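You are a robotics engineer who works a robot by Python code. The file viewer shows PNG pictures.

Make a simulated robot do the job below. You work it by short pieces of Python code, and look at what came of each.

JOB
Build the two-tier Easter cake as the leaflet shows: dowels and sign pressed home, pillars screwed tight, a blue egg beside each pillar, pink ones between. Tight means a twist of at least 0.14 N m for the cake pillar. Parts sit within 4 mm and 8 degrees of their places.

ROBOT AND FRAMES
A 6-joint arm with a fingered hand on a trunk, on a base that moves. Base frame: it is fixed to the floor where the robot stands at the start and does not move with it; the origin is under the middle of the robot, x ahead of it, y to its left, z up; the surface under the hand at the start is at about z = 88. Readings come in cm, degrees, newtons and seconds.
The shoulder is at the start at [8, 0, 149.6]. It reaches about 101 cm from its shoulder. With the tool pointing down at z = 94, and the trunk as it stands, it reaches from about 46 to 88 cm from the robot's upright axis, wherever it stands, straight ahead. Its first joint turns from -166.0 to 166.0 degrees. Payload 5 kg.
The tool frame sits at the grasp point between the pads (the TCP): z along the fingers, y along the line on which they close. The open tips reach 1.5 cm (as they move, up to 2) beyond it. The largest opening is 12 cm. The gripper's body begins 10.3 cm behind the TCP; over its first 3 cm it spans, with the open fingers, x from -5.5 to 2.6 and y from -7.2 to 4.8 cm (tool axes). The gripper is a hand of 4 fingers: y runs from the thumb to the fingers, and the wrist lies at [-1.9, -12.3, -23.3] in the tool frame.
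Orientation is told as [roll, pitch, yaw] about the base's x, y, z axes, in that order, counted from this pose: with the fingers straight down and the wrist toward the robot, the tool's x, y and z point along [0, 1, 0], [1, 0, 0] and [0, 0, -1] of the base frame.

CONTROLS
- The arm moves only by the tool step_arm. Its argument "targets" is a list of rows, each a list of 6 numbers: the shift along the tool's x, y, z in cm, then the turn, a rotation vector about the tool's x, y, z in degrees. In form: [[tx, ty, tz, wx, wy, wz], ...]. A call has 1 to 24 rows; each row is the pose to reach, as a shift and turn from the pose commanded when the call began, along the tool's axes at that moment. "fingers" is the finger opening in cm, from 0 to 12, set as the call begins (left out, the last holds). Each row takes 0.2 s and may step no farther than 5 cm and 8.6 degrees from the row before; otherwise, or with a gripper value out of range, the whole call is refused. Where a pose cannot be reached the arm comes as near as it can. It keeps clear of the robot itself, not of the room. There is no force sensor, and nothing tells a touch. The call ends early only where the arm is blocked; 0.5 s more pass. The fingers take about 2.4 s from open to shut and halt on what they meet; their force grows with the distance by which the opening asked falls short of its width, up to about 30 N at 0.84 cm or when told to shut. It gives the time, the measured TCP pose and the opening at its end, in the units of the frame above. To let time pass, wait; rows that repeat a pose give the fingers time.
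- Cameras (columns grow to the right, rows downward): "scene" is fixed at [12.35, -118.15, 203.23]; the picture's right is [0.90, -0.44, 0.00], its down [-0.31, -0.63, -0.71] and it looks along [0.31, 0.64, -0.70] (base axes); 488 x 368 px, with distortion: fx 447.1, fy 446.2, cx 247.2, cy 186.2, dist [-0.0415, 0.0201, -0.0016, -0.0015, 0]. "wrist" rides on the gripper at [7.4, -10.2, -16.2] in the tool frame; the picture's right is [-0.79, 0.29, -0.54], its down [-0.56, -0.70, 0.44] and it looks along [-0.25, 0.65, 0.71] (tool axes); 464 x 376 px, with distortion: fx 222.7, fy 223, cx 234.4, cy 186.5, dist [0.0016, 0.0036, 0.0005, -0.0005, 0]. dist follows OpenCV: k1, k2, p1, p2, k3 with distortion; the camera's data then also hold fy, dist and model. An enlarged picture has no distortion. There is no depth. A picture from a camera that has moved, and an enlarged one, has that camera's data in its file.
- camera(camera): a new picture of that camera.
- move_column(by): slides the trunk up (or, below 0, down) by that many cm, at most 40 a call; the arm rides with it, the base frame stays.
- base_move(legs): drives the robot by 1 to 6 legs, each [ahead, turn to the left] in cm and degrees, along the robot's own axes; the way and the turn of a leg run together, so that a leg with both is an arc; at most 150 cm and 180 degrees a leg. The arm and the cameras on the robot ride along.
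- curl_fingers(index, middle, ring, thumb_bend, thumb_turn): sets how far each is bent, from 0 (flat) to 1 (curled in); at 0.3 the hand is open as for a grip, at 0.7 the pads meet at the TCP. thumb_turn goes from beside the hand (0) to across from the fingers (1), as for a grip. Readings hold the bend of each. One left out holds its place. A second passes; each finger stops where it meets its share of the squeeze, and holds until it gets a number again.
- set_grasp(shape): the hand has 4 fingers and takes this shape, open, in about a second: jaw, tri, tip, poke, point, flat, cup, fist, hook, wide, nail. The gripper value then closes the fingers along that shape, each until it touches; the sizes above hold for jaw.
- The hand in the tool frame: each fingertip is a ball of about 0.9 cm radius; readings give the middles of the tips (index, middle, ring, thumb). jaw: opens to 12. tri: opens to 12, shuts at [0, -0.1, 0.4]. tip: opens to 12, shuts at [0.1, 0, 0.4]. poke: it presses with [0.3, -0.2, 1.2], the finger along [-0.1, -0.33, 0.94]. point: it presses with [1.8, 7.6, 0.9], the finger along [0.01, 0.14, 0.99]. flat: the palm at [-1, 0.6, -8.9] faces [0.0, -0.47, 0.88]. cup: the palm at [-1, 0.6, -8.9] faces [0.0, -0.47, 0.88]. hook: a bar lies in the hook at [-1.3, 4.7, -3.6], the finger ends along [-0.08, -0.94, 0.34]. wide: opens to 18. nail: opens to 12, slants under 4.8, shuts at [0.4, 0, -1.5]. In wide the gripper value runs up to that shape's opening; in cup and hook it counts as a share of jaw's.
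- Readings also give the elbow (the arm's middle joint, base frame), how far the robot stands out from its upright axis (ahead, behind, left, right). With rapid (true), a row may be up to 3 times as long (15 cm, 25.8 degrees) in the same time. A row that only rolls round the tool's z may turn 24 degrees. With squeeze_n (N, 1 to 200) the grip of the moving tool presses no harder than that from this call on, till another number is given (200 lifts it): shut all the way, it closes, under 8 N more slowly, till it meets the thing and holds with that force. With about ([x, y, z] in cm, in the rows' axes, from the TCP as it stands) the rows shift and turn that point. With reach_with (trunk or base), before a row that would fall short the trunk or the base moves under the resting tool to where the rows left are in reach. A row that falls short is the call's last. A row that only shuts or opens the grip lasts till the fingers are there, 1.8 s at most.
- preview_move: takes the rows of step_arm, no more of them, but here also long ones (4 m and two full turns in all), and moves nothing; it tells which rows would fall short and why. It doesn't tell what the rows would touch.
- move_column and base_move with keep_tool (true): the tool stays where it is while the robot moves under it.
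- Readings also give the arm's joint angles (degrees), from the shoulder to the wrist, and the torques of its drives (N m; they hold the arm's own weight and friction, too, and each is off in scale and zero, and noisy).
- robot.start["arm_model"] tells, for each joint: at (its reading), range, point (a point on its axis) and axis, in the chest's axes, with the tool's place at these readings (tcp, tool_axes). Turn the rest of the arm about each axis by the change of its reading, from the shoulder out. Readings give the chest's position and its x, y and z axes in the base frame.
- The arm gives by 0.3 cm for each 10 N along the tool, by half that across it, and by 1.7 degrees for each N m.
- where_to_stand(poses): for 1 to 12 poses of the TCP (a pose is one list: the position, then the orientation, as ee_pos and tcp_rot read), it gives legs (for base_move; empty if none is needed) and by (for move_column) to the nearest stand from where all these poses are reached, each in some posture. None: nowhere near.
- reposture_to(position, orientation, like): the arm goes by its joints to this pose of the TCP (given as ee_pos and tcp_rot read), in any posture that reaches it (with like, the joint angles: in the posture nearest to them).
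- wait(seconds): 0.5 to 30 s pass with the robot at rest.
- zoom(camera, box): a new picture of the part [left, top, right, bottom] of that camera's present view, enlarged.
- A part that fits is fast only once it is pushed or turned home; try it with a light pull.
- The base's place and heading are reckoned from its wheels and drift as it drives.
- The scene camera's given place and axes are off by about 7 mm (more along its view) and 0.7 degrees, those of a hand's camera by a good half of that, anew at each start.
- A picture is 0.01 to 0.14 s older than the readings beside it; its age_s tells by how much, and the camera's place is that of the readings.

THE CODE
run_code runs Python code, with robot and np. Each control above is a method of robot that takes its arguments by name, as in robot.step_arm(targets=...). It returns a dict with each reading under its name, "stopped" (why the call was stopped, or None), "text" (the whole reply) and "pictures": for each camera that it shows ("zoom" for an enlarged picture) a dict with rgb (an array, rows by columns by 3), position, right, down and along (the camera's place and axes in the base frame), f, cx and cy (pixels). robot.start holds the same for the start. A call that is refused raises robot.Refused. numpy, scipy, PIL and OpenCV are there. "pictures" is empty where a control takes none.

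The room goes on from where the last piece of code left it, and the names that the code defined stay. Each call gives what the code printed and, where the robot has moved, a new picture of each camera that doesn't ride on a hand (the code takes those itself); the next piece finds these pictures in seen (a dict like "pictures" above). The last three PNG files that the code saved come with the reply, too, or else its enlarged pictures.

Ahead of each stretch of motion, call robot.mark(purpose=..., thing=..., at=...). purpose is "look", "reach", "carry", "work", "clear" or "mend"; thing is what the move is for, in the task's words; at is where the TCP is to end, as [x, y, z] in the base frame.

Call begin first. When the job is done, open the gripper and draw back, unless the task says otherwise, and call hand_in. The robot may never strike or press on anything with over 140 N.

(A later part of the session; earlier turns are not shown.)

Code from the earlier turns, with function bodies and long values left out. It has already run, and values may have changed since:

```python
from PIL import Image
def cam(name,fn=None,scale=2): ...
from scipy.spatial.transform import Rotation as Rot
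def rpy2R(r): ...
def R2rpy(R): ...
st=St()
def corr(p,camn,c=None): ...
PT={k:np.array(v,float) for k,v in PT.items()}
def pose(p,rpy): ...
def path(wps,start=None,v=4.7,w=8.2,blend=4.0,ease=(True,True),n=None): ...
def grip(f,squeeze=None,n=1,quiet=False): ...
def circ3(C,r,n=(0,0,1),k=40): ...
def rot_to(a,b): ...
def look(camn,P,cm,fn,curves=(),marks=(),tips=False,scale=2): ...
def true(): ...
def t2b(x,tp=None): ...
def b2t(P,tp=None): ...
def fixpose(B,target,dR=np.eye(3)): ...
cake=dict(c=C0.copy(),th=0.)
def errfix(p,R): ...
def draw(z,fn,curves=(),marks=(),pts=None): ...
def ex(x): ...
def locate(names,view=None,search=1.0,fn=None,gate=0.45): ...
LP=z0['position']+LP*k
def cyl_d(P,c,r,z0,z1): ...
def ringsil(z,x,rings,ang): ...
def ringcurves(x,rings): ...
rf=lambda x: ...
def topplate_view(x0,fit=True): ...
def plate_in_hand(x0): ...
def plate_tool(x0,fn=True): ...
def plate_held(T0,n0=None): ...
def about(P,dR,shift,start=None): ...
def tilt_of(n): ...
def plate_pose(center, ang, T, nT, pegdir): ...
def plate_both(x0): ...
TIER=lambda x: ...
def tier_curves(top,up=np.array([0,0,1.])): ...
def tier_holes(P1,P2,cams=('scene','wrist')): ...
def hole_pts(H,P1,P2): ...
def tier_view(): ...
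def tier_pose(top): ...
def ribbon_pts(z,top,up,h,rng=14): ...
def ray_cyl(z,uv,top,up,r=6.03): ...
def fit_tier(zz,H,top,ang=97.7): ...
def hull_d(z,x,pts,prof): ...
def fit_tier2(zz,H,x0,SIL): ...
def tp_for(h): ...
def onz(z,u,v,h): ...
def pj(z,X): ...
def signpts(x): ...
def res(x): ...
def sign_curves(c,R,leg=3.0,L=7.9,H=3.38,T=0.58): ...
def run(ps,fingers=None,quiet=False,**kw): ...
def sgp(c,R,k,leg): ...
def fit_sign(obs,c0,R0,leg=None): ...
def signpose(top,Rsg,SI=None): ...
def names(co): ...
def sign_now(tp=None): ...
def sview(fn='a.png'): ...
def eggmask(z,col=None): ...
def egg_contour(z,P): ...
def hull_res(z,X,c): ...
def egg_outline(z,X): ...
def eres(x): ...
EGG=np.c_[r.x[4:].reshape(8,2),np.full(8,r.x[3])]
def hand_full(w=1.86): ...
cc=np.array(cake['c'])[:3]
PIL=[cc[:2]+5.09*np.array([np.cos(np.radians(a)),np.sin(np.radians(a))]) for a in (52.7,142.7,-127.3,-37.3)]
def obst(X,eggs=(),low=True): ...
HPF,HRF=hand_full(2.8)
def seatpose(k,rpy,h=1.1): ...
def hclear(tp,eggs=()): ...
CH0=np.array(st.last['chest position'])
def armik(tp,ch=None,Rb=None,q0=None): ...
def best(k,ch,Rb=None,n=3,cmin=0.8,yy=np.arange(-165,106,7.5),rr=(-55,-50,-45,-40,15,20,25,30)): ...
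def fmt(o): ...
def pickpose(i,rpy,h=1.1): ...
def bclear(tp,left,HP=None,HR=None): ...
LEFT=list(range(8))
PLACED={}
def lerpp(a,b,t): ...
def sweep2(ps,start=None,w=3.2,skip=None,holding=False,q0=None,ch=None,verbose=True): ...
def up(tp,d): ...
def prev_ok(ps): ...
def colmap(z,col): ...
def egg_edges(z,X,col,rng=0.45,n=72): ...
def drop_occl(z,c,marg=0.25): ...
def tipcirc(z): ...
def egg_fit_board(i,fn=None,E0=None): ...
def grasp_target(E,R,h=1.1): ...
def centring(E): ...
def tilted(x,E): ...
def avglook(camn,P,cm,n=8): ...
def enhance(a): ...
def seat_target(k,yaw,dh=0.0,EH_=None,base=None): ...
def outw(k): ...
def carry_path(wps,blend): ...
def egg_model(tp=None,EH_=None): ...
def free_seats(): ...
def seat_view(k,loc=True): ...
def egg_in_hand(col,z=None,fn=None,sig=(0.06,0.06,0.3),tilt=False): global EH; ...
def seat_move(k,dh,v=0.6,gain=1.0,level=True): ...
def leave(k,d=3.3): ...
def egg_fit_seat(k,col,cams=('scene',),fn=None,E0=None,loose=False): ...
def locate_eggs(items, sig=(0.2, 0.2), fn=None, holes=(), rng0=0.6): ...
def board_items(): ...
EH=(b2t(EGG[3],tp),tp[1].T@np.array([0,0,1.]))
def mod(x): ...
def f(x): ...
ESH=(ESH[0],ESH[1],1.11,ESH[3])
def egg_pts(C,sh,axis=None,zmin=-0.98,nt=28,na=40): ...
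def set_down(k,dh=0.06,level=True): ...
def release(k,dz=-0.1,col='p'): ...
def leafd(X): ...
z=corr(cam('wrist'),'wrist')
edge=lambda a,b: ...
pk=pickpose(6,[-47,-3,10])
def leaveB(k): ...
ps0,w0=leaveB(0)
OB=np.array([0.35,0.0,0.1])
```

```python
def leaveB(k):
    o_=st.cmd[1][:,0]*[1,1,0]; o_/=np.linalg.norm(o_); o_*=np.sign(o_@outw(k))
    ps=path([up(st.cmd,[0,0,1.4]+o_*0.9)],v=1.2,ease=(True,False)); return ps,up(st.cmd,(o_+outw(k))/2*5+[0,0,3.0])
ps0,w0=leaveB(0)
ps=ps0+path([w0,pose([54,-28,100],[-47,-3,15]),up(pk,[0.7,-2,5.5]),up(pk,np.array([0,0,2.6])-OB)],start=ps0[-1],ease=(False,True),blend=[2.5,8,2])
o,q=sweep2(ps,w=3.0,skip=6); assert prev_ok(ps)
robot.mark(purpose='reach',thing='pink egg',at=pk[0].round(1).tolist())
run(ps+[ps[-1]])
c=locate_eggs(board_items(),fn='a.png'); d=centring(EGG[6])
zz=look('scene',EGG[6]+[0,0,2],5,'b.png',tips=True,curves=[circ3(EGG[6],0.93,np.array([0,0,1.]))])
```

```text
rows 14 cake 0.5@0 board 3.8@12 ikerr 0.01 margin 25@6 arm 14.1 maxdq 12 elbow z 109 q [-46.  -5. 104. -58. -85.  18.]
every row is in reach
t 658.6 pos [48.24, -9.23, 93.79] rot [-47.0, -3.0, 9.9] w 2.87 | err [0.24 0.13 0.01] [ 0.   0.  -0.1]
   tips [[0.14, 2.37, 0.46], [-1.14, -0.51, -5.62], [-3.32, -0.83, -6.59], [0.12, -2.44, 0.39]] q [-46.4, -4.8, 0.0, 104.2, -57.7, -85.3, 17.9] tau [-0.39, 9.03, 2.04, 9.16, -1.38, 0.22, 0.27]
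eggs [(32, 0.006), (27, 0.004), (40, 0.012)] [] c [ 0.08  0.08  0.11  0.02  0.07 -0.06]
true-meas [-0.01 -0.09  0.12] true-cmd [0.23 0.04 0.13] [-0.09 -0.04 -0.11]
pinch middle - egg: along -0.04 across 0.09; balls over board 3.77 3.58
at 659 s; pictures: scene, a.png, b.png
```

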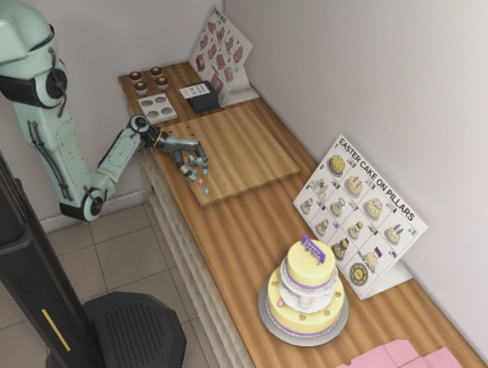

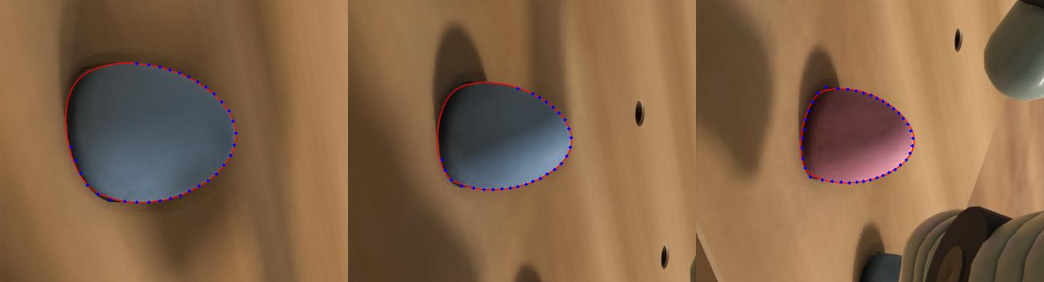

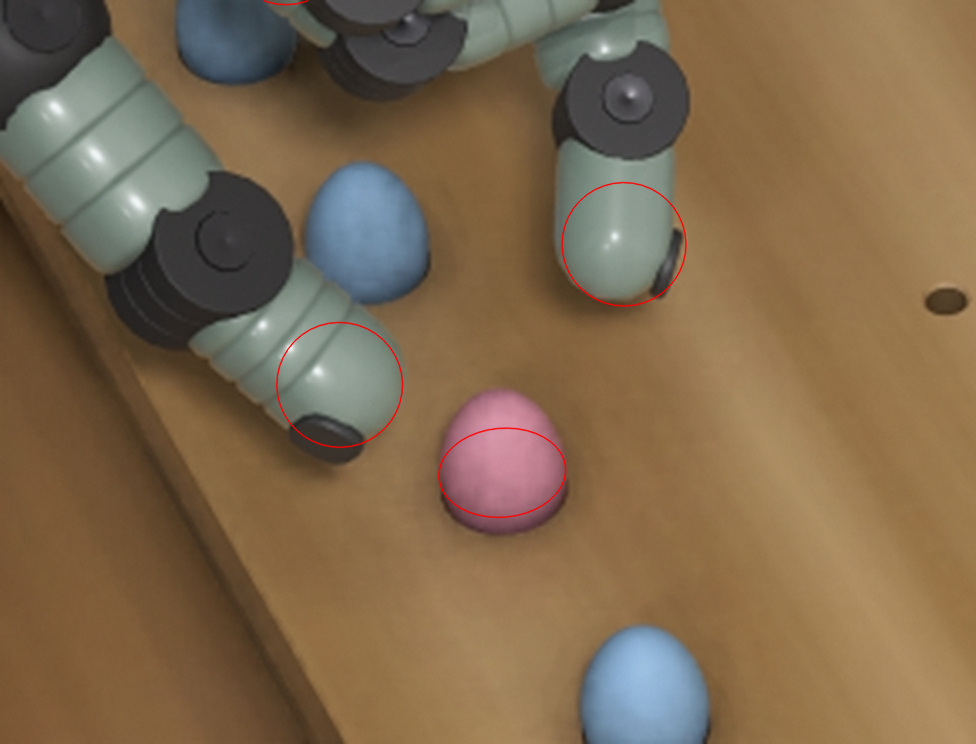

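```python
EIN=np.array([0.07,-0.07,0.40])
def take(i,rpy,holes=(),h=1.05):
    global EH
    tg=errfix(*grasp_target(EGG[i],rpy2R(rpy),h=h)); tg=up(tg,[0,-0.05,0])
    run(path([tg],v=1.6)+[tg],quiet=True)
    locate_eggs(board_items(),rng0=0.45,holes=holes); d=centring(EGG[i]); d=t2b(EIN,true())-EGG[i]; print('d',d.round(2))
    dz=min(0,max(-0.15,(h+0.05-0.48)-d[2]))
    if np.hypot(d[0],d[1])>0.13: run([up(st.cmd,[-0.8*d[0],-0.8*d[1],dz])],quiet=True); grip(0.8,6,n=3)
    else: run([up(st.cmd,[-0.5*d[0],-0.5*d[1],dz])]*3,fingers=0.8,squeeze_n=6)
    LEFT.remove(i)
    if locate_eggs(board_items(),rng0=0.45,holes=holes) is None: pass
    tp=true(); EH=(b2t(EGG[i],tp),tp[1].T@np.array([0,0,1.])); print('EH',EH[0].round(2))
    zz=look('scene',EGG[i]+[0,0,1],4,None); draw(zz,'b.png',curves=[egg_outline(zz,egg_pts(EGG[i],ESH,zmin=-0.48))])
    z=look('wrist',EGG[i]+[0,0,0.5],3,None); draw(z,'a.png',curves=[egg_outline(z,egg_pts(EGG[i],ESH,zmin=-0.48))])
take(6,[-47,-3,10])
sp=seat_target(2,-42,0,base=(-48,-3)); print(sp[0],R2rpy(sp[1]))
OC=np.array([0.2,0.05,0.05])
ps=carry_path([up(st.cmd,[0.8,-1.5,6]),pose([60,-32,101],[-47,-3,-12]),pose([68.5,-55,101],[-48,-3,-34]),up(sp,outw(2)*2.5+[0.3,1.5,2.3]),up(sp,np.array([0,0,1.2])-OC)],[3,8,4,1.5])
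o,q=sweep2(ps,w=1.5,holding=True); print(o[:,3].round(0),o[:,0].round(1)); prev_ok(ps)
```

```text
eggs [(27, 0.007), (29, 0.007), (40, 0.013)] [] c [ 0.08  0.03  0.1   0.04  0.06 -0.06]
true-meas [ 0.06 -0.11  0.1 ] true-cmd [0.15 0.11 0.16] [-0.28  0.17 -0.26]
pinch middle - egg: along -0.05 across -0.08; balls over board 1.10 1.17
d [-0.08  0.01  0.59]
t 661.2 pos [48.33, -9.25, 91.22] rot [-47.0, -3.2, 9.9] w 1.15 | err [0.2  0.22 0.13] [-0.06 -0.24 -0.21]
   tips [[0.16, 1.53, 0.5], [-1.09, -0.44, -6.61], [-3.26, -0.71, -7.42], [-0.03, -1.65, 0.36]] q [-46.2, -4.9, 0.0, 99.8, -58.2, -82.6, 21.6] tau [-1.09, 7.82, 2.43, 6.86, -0.55, 0.01, 0.42]
eggs [(22, 0.004), (29, 0.005)] [] c [ 0.07  0.02  0.05  0.01  0.04 -0.03]
true-meas [ 0.   -0.17  0.09] true-cmd [0.21 0.04 0.22] [-0.11 -0.25 -0.28]
EH [ 0.59 -0.11  0.8 ]
[ 65.87212403 -65.61787023  98.34075611] [-47.04913429  -3.20101831 -42.05143138]
rows 17 cake 0.5@16 board 1.5@0 ikerr 0.01 margin 30@2 arm 11.4 maxdq 11 elbow z 109 q [ 22.  40.  48. -57. -65.  18.]
[32. 31. 30. 31. 32. 34. 35. 36. 37. 38. 39. 41. 43. 45. 46. 43. 46.] [ 1.5  2.2  4.   7.1  8.3  9.  11.3 12.  12.4 11.2  9.7  8.2  6.7  5.5
  4.2  2.2  0.5]
every row is in reach
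at 661 s; pictures: scene, b.png, a.png
```

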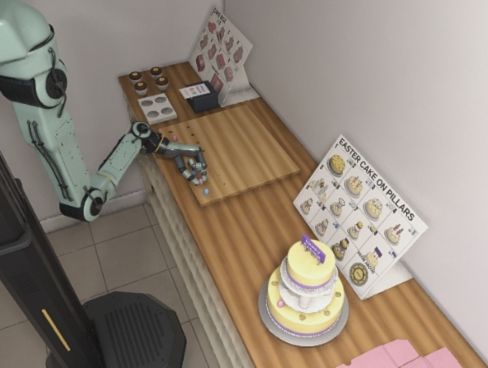

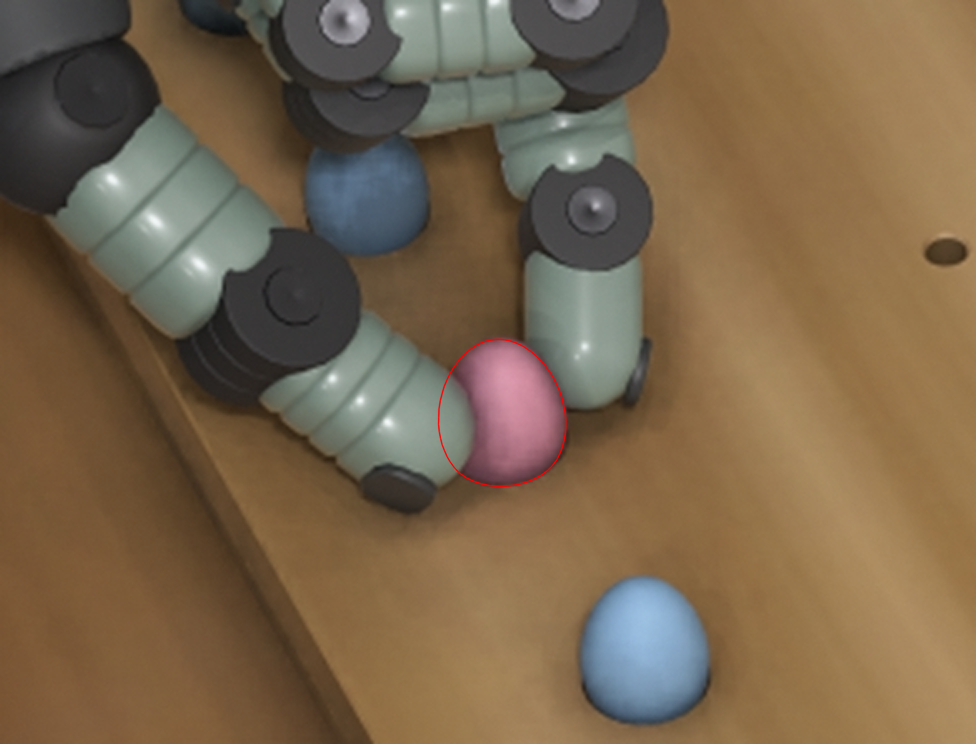

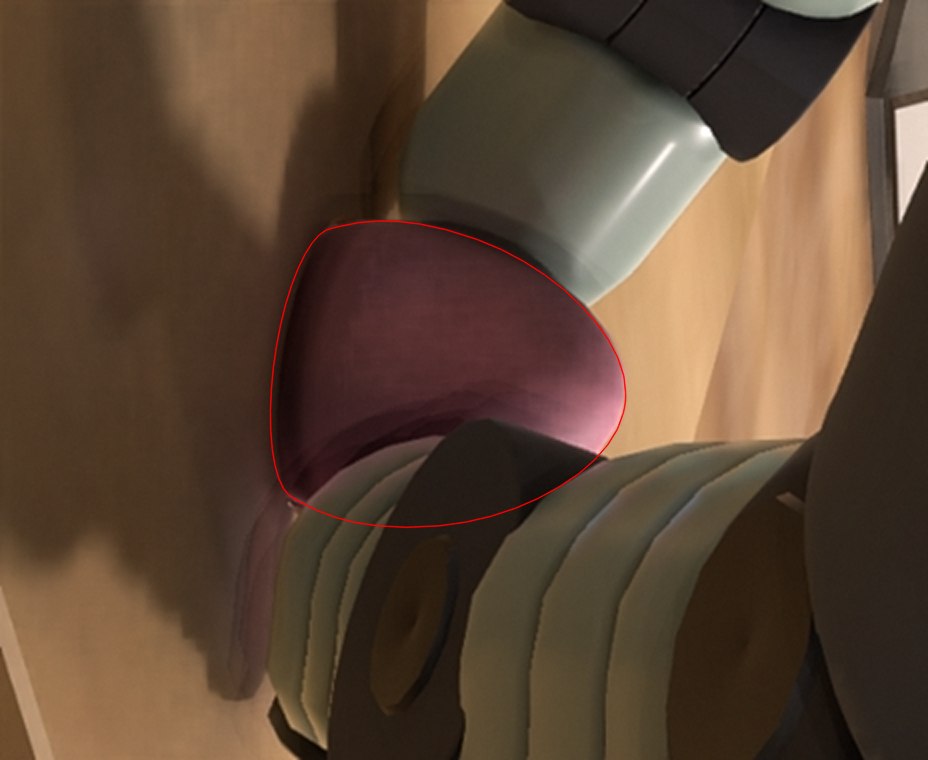

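```python
HP1,HR1=hand_full(1.5)
for ya in (-42,-46,-50):
  for ro in (0,-3):
    sp_=seat_target(2,ya,0,base=(-48,-3)); 
    if ro: 
        A=Rot.from_rotvec(sp_[1][:,1]*ro,degrees=True).as_matrix(); sp_=about(t2b(EH[0],sp_),A,np.zeros(3),sp_)
    s_=''
    for dh in (0,0.9,1.2):
        tp=up(sp_,[-0.0,0,dh]); X=tp[0]+HP1@tp[1].T; D=obst(X,list(PLACED.values()),low=False)-HR1; j=D.argmin(); s_+=' dh%.1f: %.2f %s'%(dh,D[j],HP1[j].round(1))
    q,e,m,ac,W=armik(sp_); print(ya,R2rpy(sp_[1]).round(0),s_,'e%.1f m%d'%(e,m))
```

```text
-42 [-47.  -3. -42.]  dh0.0: 1.10 [-3.4 -0.2 -4.4] dh0.9: 0.74 [-3.4 -0.2 -4.4] dh1.2: 0.70 [-3.4 -0.2 -4.4] e0.0 m43
-42 [-50.  -3. -42.]  dh0.0: 1.37 [-3.4 -0.2 -4.4] dh0.9: 1.03 [-3.4 -0.2 -4.4] dh1.2: 0.99 [-3.4 -0.2 -4.4] e0.0 m38
-46 [-47.  -3. -46.]  dh0.0: 1.15 [-3.4 -0.2 -4.4] dh0.9: 0.80 [-3.4 -0.2 -4.4] dh1.2: 0.77 [-3.4 -0.2 -4.4] e0.0 m35
-46 [-50.  -3. -46.]  dh0.0: 1.44 [-3.4 -0.2 -4.4] dh0.9: 1.10 [-3.4 -0.2 -4.4] dh1.2: 1.07 [-3.4 -0.2 -4.4] e0.0 m29
-50 [-47.  -3. -50.]  dh0.0: 1.20 [-3.4 -0.2 -4.4] dh0.9: 0.86 [-3.4 -0.2 -4.4] dh1.2: 0.83 [-3.4 -0.2 -4.4] e0.0 m25
-50 [-50.  -3. -50.]  dh0.0: 1.50 [-3.4 -0.2 -4.4] dh0.9: 1.18 [-3.4 -0.2 -4.4] dh1.2: 1.14 [-3.4 -0.2 -4.4] e0.1 m9
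at 661 s; pictures: none, as the robot has not moved
```

```python
sp_=seat_target(2,-44,0,base=(-48,-3)); sp=about(t2b(EH[0],sp_),Rot.from_rotvec(sp_[1][:,1]*-3,degrees=True).as_matrix(),np.zeros(3),sp_)
OC=np.array([0.1,0.05,0.0])
ps=carry_path([up(st.cmd,[0.8,-1.5,6]),pose([60,-32,101],[-47,-3,-12]),pose([68,-55,101],[-49,-3,-35]),up(sp,outw(2)*2.2+[0.3,1.5,2.0]),up(sp,np.array([0,0,1.15])-OC)],[3,8,4,1.5])
o,q=sweep2(ps,w=1.5,holding=True); print(o[:,3].round(0),o[:,0].round(1)); assert prev_ok(ps) and o[:,0].min()>0.8 and o[:,2].max()<0.1
robot.mark(purpose='carry',thing='pink egg',at=sp[0].round(1).tolist())
run(ps+[ps[-1]])
def seat_view(k,loc=True,own=False):
    if loc:
        fs=[s_ for s_ in free_seats() if own or s_!='s%d'%k]
        ob=locate(fs,fn='/tmp/m.jpg')
    Ec,Ea=egg_model(); S_=PT['s%d'%k]; print('egg - seat',(Ec-S_-[0,0,0.37]).round(2),'axis',np.degrees(Ea[:2]).round(1))
    Z=[]
    for cn,fn in (('wrist','a.png'),('scene','b.png')):
        z=look(cn,(Ec+S_)/2,3 if cn=='wrist' else 6,None); draw(z,fn,curves=[egg_outline(z,egg_pts(Ec,ESH,axis=Ea)),circ3(S_,0.86,np.array([0,0,1.]))]+tipcirc(z)); Z.append(z)
    return Z
Z=seat_view(2,own=True); w=cam('wrist','c.png')
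```

```text
rows 17 cake 0.9@16 board 1.5@0 ikerr 0.02 margin 30@2 arm 10.8 maxdq 14 elbow z 109 q [ 21.  43.  41. -61. -66.  23.]
[32. 31. 30. 31. 32. 34. 35. 35. 36. 38. 39. 40. 42. 44. 42. 34. 39.] [ 1.5  2.2  4.   7.1  8.3  9.  11.2 11.9 12.4 11.4 10.   8.6  7.   5.6
  4.   2.6  0.9]
every row is in reach
t 665.4 pos [66.29, -65.6, 99.35] rot [-49.9, -3.0, -44.1] w 0.93 | err [ 0.48  0.04 -0.13] [ 0.25  0.04 -0.04]
   tips [[0.24, 1.39, 0.69], [-1.14, -0.46, -6.45], [-3.32, -0.57, -7.41], [-0.03, -1.65, 0.36]] q [21.0, 44.2, 0.0, 38.9, -61.5, -66.3, 24.1] tau [-1.01, 28.29, 1.97, 8.71, -1.45, -0.11, 0.41]
pnp [ 0.04  0.02 -0.02 -0.01  0.02  0.  ] {'s1': 0.1, 's2': 0.1}
true-meas [-0.29 -0.04  0.21] true-cmd [ 0.19 -0.    0.08] [ 0.13  0.01 -0.18]
egg - seat [ 0.08 -0.05  1.34] axis [2.1 2. ]
at 665 s; pictures: scene, a.png, b.png, c.png
```

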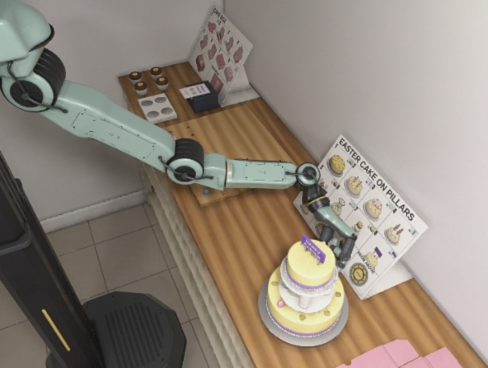

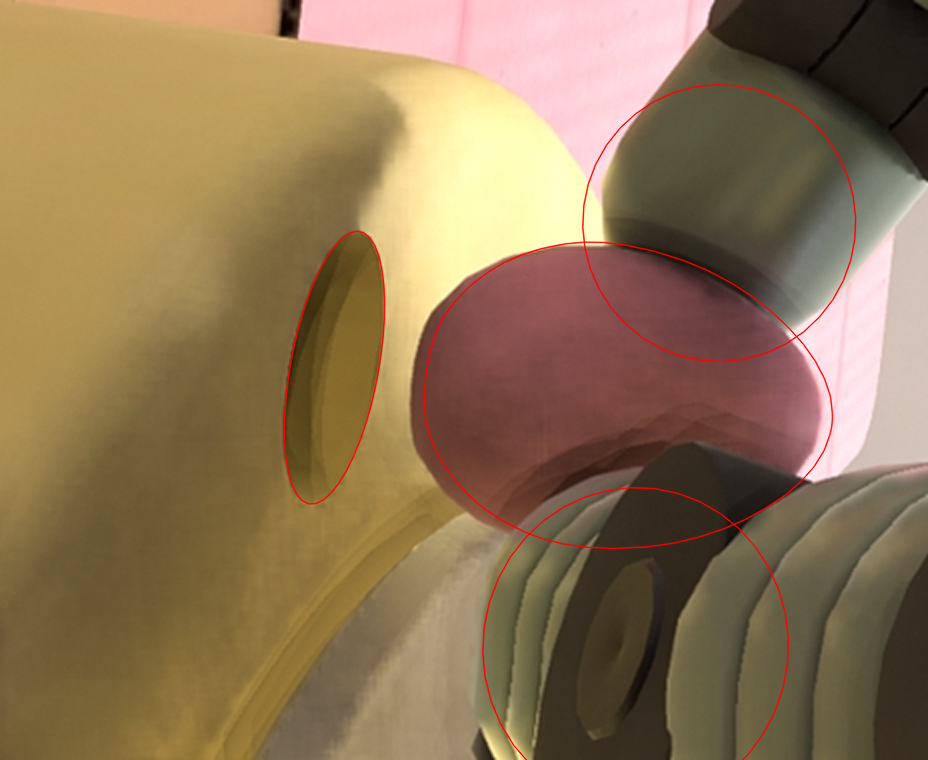

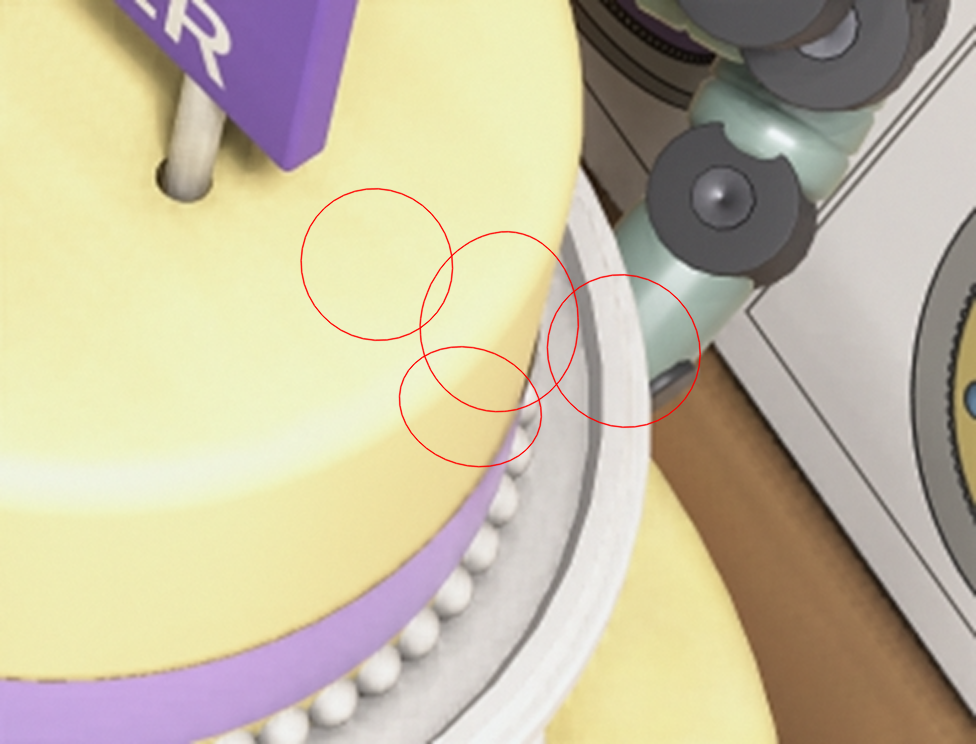

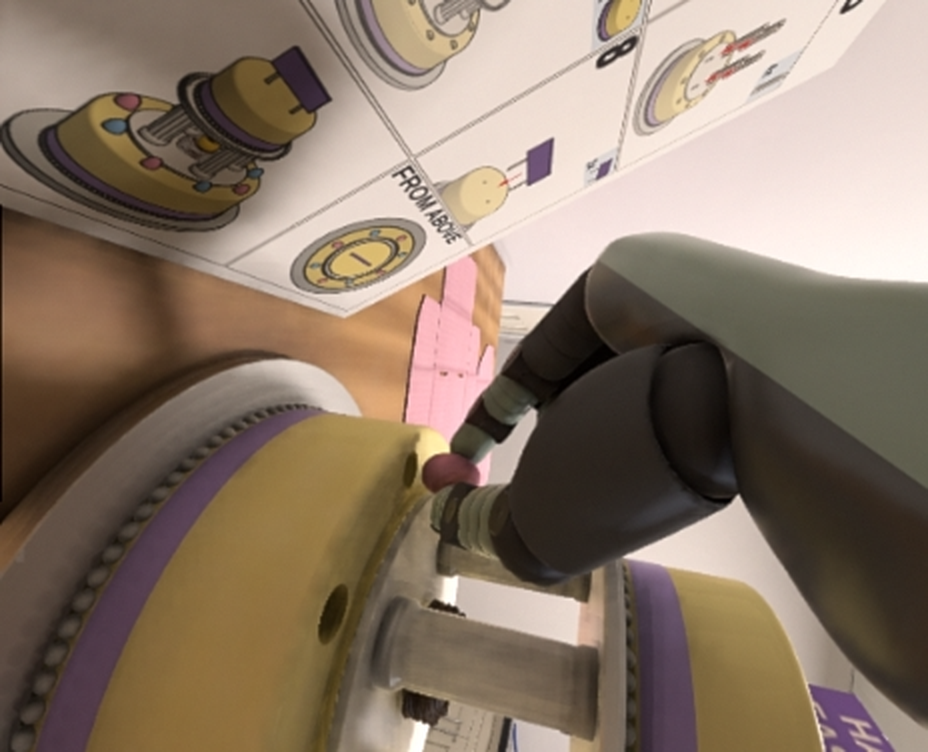

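```python
def seat_move(k,dh,gain=1.0,level=True):
    Ec,Ea=egg_model(); T_=np.r_[PT['s%d'%k][:2],96.88+0.37+dh]; T_[:2]=Ec[:2]+gain*(T_[:2]-Ec[:2])
    return fixpose(Ec,T_,rot_to(Ea,np.array([0,0,1.])) if level else np.eye(3))
egg_in_hand('p',Z[0],tilt=True); print(np.degrees(egg_model()[1][:2]))
set_down(2,0.05,level=False)
Z=seat_view(2); print((egg_model()[0]-PT['s2']-[0,0,0.37]).round(2))
```

```text
in hand: shift along -0.03 across -0.00 up -0.08 tilt 3.8 -1.2 pts 49 res 0.006
[ 3.97566586 -1.55953462]
t 666.7 pos [66.01, -65.58, 98.56] rot [-50.1, -3.1, -44.2] w 0.94 | err [0.26 0.02 0.28] [ 0.03  0.11 -0.15]
   tips [[0.22, 1.47, 0.59], [-1.08, -0.4, -6.39], [-3.27, -0.71, -7.24], [-0.39, -1.71, 0.38]] q [21.0, 45.0, 0.0, 35.7, -62.6, -65.3, 26.4] tau [0.89, 23.35, 1.99, 5.49, -0.27, -0.19, 0.43]
pnp [ 0.03  0.2  -0.07 -0.04  0.   -0.01] {'s1': 0.1}
true-meas [-0.12  0.08  0.12] true-cmd [0.14 0.1  0.41] [ 0.1   0.13 -0.09]
egg - seat [-0.05  0.1   0.39] axis [ 4.1 -1.5]
[-0.05  0.1   0.39]
at 667 s; pictures: scene, a.png, b.png
```

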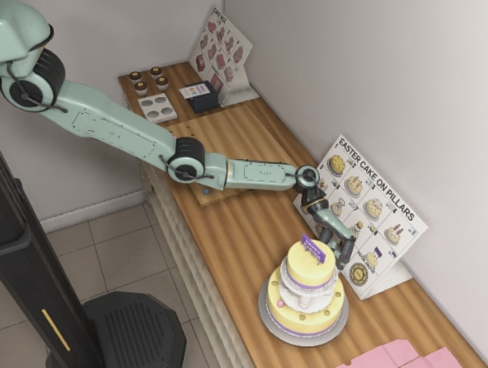

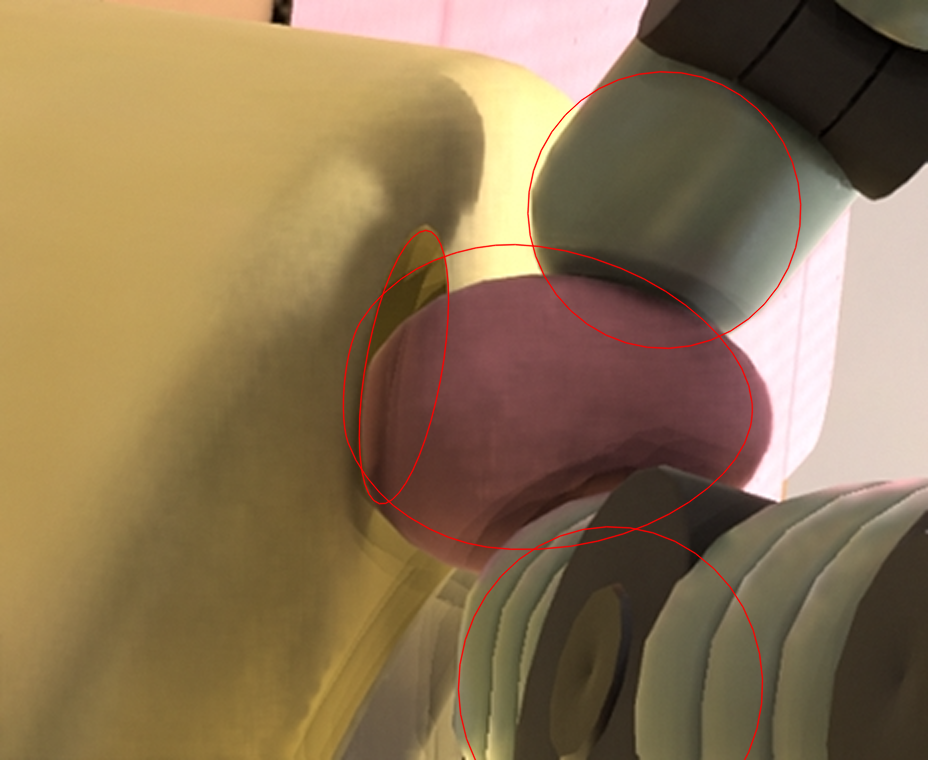

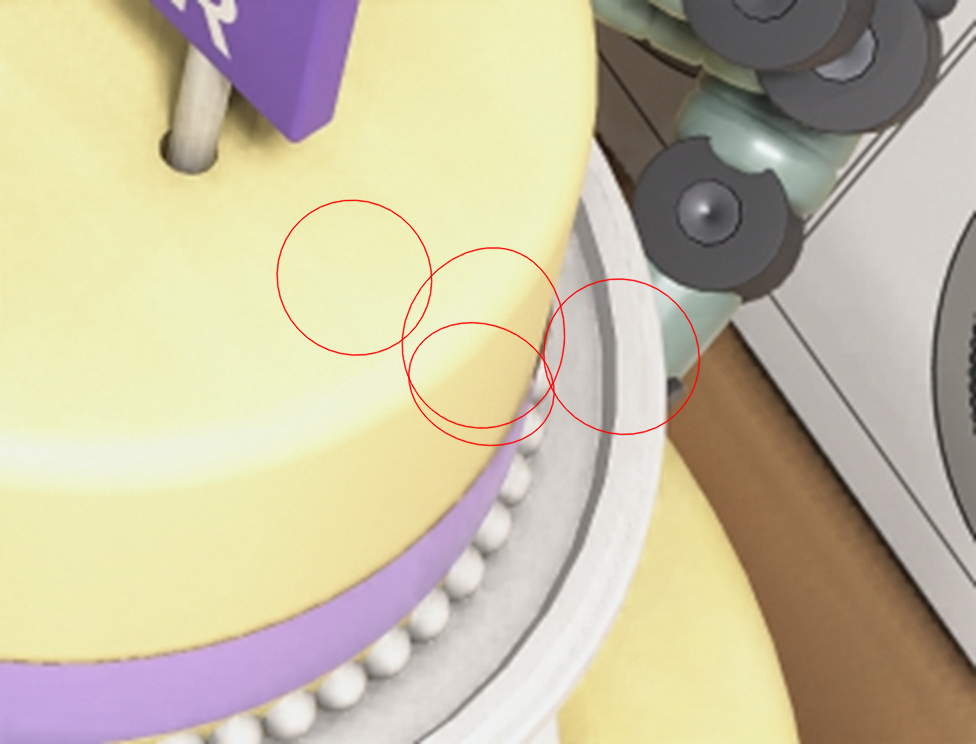

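```python
locate(['s1'],fn='/tmp/m.jpg')
tp=true(); F=np.array(st.last['fingertips']); print([t2b(t,tp).round(2) for t in F[[0,3]]],[np.linalg.norm(t2b(t,tp)[:2]-cc[:2]).round(2) for t in F[[0,3]]])
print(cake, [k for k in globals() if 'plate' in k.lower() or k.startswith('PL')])
z=look('wrist',t2b(F[3],tp),3.5,None); Image.fromarray(np.clip(z['im']*1.3,0,255).astype(np.uint8)).save('a.png')
up_=np.array([0,0,1.])
draw(z,'b.png',curves=[circ3(np.r_[cc[:2],h_],7.5,up_) for h_ in (96.88,97.3)]+tipcirc(z)+[circ3(np.r_[t2b(F[3],tp)[:2],97.3],0.15,up_)])
egg_in_hand('p',None,fn='c.png',sig=(0.2,0.2,0.3),tilt=True); Ec,Ea=egg_model(); print((Ec-PT['s2']-[0,0,0.37]).round(2),np.degrees(Ea[:2]).round(1),'foot',(Ec-0.98*Ea-PT['s2']).round(2))
```

```text
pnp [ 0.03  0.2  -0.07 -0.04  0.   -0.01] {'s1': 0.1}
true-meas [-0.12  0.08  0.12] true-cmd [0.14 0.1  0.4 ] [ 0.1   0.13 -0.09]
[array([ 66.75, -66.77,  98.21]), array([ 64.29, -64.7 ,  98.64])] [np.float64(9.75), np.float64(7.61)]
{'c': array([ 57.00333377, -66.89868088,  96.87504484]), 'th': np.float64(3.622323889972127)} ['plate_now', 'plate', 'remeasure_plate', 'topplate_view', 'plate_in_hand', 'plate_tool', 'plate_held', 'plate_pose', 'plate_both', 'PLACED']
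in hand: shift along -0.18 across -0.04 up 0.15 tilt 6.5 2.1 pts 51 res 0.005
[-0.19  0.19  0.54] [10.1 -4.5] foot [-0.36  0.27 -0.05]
at 667 s; pictures: a.png, b.png, c.png
```

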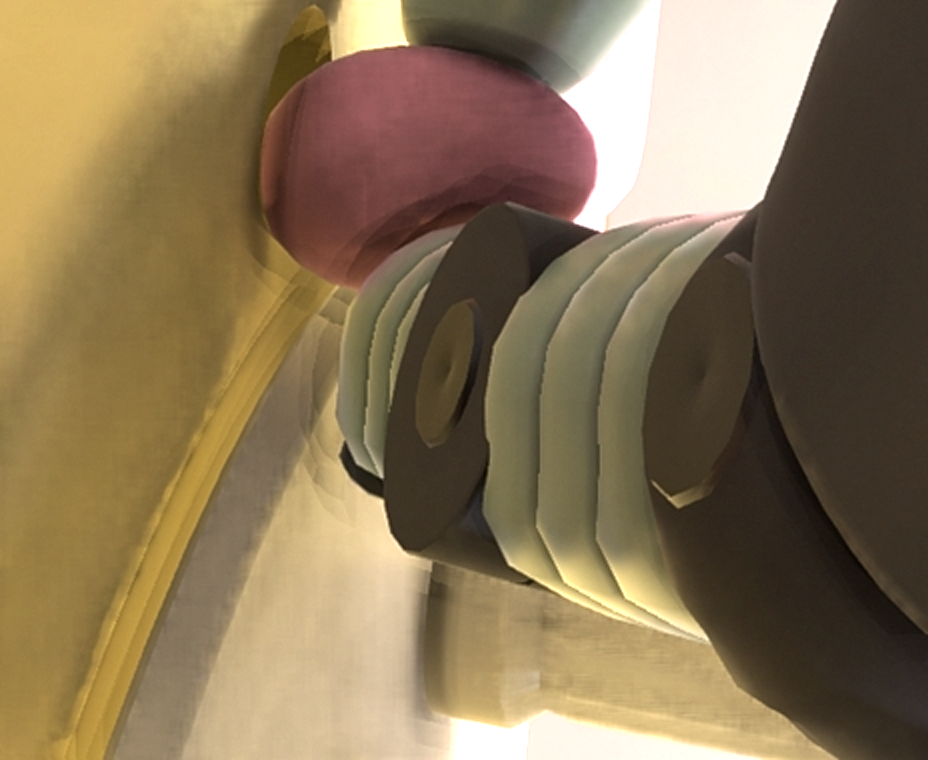

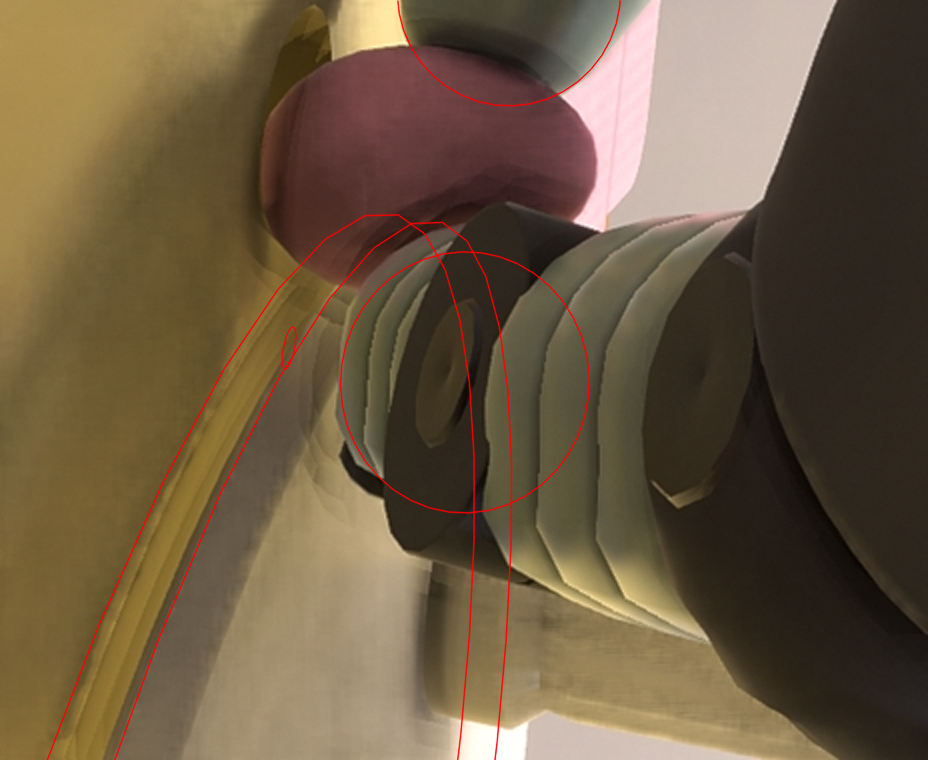

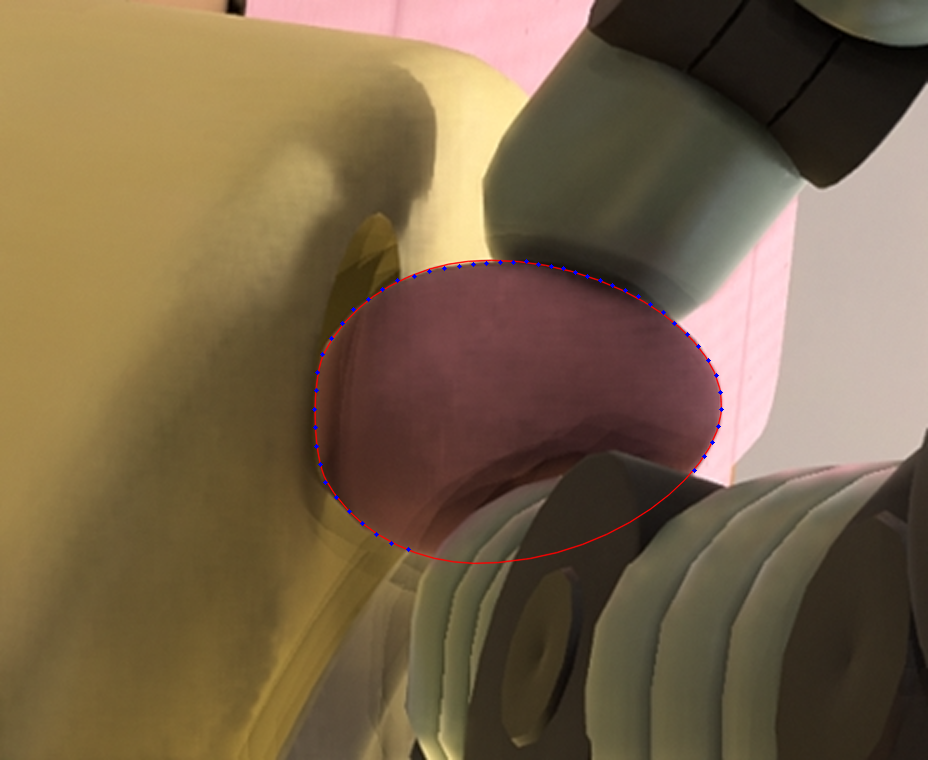

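```python
robot.mark(purpose='mend',thing='pink egg',at=sp[0].round(1).tolist())
tg=up(st.cmd,[0.05,-0.05,0.6]); run([tg,tg])
def seat_state(k,col,own=True,fn='a.png'):
    fs=[s_ for s_ in free_seats() if own or s_!='s%d'%k]
    if fs: locate(fs,fn='/tmp/m.jpg')
    Ec,Ea=egg_model(); S_=PT['s%d'%k]; z=look('wrist',(Ec+S_)/2,3,None)
    egg_in_hand(col,z,sig=(0.1,0.1,0.3),tilt=True); Ec,Ea=egg_model()
    print('egg-seat',(Ec-S_-[0,0,0.37]).round(2),'tilt',np.degrees(Ea[:2]).round(1),'foot',(Ec-0.98*Ea-S_).round(2))
    draw(z,fn,curves=[egg_outline(z,egg_pts(Ec,ESH,axis=Ea)),circ3(S_,0.86,np.array([0,0,1.])),circ3(np.r_[(Ec-0.98*Ea)[:2],96.88],0.43,np.array([0,0,1.]))]); return z
z=seat_state(2,'p',own=False)
tp=true(); zz=look('scene',t2b(st.last['fingertips'][0],tp)+[0,0,1],3,None); draw(zz,'b.png',curves=tipcirc(zz))
```

```text
t 667.4 pos [66.04, -65.81, 98.81] rot [-50.1, -3.0, -44.2] w 1.0 | err [ 0.24 -0.16 -0.07] [ 0.1   0.18 -0.15]
   tips [[0.25, 1.33, 0.43], [-1.04, -0.11, -6.9], [-3.27, -0.48, -7.69], [-0.09, -1.74, 0.43]] q [21.1, 44.7, 0.0, 36.9, -62.3, -65.6, 25.4] tau [-2.07, 26.5, 2.4, 8.62, -0.96, 0.25, 0.55]
pnp [ 0.08  0.13 -0.04 -0.03  0.01 -0.02] {'s1': 0.1}
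true-meas [-0.24  0.07  0.18] true-cmd [ 0.   -0.08  0.12] [ 0.05  0.21 -0.18]
in hand: shift along 0.11 across 0.09 up -0.16 tilt -5.7 -3.1 pts 50 res 0.008
egg-seat [-0.17 -0.03  0.67] tilt [ 4.  -2.7] foot [-0.24  0.01  0.06]
at 667 s; pictures: scene, a.png, b.png
```

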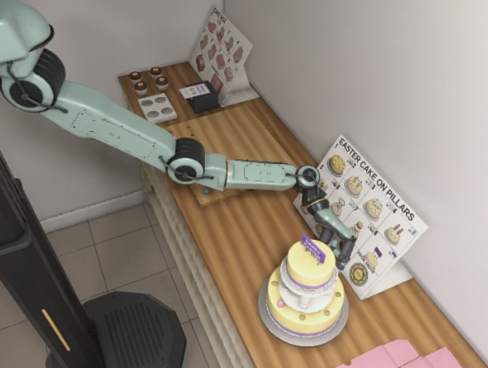

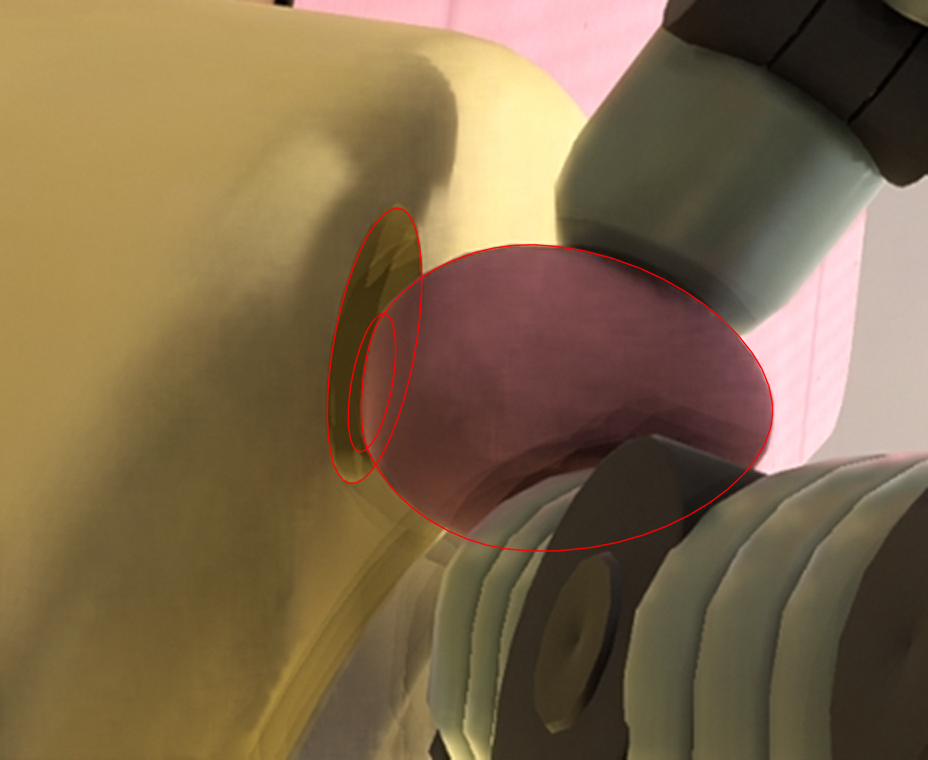

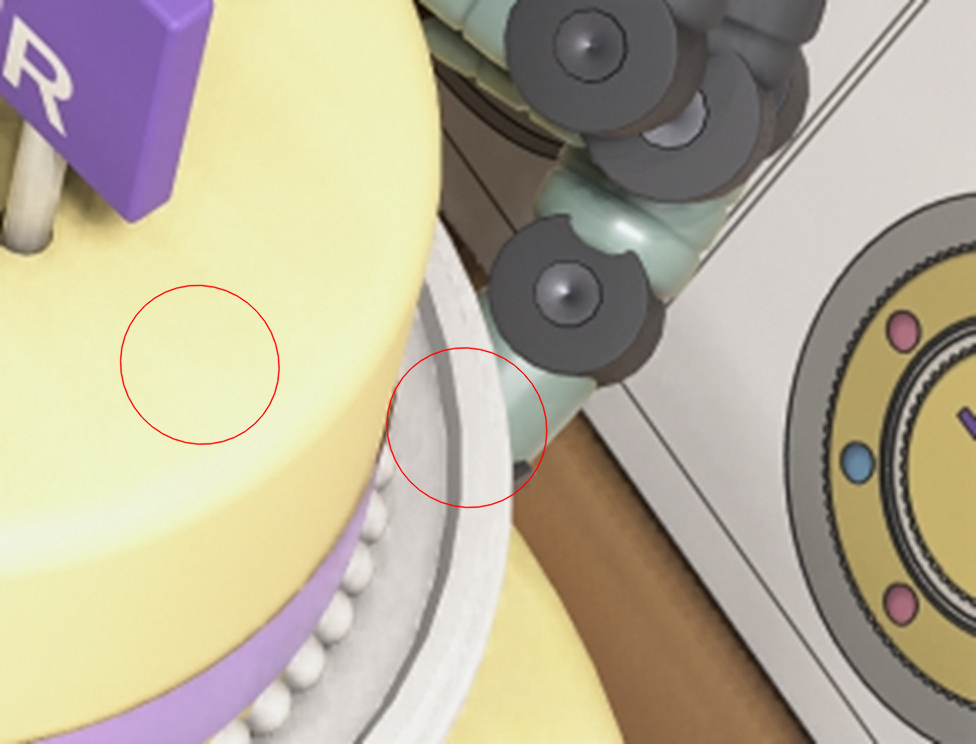

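```python
a_=up(st.cmd,[0.24,-0.04,0.0]); b_=up(a_,[0,0,-0.2]); c_=up(a_,[0,0,-0.38]); run([a_,b_,c_,c_])
z=seat_state(2,'p',own=False)
```

```text
t 668.4 pos [66.28, -65.65, 98.73] rot [-50.4, -2.9, -44.1] w 0.99 | err [0.24 0.04 0.23] [-0.04  0.46 -0.07]
   tips [[0.25, 1.33, 0.43], [-1.04, -0.11, -6.9], [-3.27, -0.48, -7.69], [-0.33, -1.67, 0.45]] q [20.9, 45.7, 0.0, 34.5, -62.9, -65.2, 26.8] tau [-0.37, 24.89, 1.69, 6.62, -0.19, 0.18, 0.53]
pnp [ 0.16  0.12 -0.03 -0.03  0.03 -0.02] {'s1': 0.1}
true-meas [-0.25 -0.01  0.07] true-cmd [-0.01  0.04  0.3 ] [-0.07  0.42 -0.1 ]
in hand: shift along -0.05 across -0.02 up 0.08 tilt 2.0 0.2 pts 50 res 0.005
egg-seat [0.01 0.07 0.56] tilt [ 5.8 -3.8] foot [-0.09  0.13 -0.04]
at 668 s; pictures: scene, a.png
```

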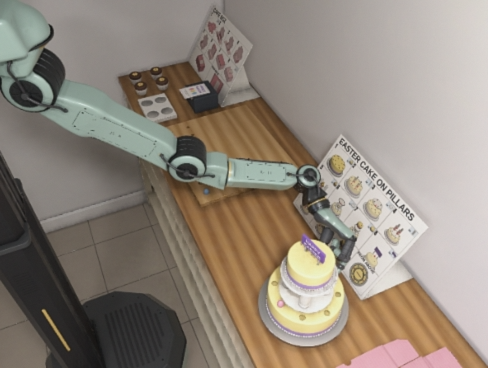

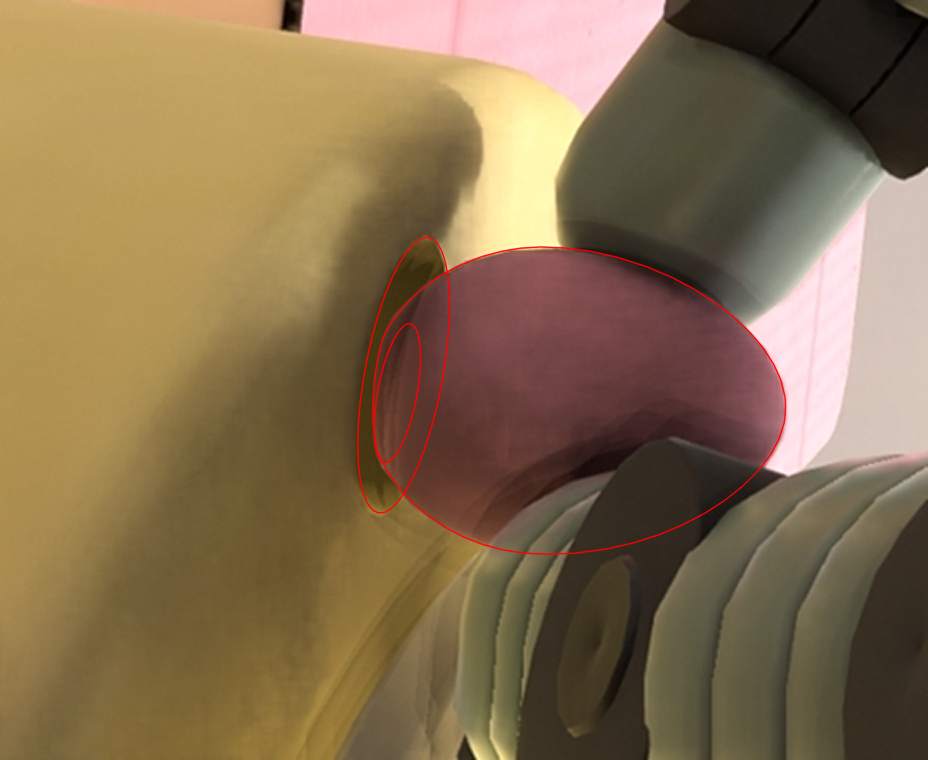

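```python
a_=up(st.cmd,[0.08,-0.12,0.32]); b_=up(st.cmd,[0.17,-0.27,0.3]); c_=up(b_,[0,0,-0.25]); d_=up(b_,[0,0,-0.45]); run([a_,b_,c_,d_,d_])
z=seat_state(2,'p',own=False)
```

```text
t 669.9 pos [66.53, -65.73, 98.45] rot [-50.1, -3.1, -44.2] w 1.02 | err [0.32 0.23 0.1 ] [ 0.03  0.11 -0.15]
   tips [[0.21, 1.46, 0.42], [-1.1, -0.4, -6.57], [-3.32, -0.61, -7.42], [0.0, -1.6, 0.29]] q [21.1, 46.7, 0.0, 32.2, -63.4, -64.4, 28.1] tau [2.43, 25.29, 2.14, 7.78, -0.8, 0.15, 0.47]
pnp [ 0.19  0.11 -0.02 -0.03  0.03 -0.02] {'s1': 0.1}
true-meas [-0.3  -0.09  0.17] true-cmd [0.02 0.14 0.28] [ 0.    0.15 -0.13]
in hand: shift along 0.06 across 0.02 up -0.03 tilt -2.6 1.7 pts 48 res 0.009
egg-seat [ 0.27 -0.12  0.35] tilt [ 4.9 -0.8] foot [ 0.18 -0.1  -0.26]
at 670 s; pictures: scene, a.png
```

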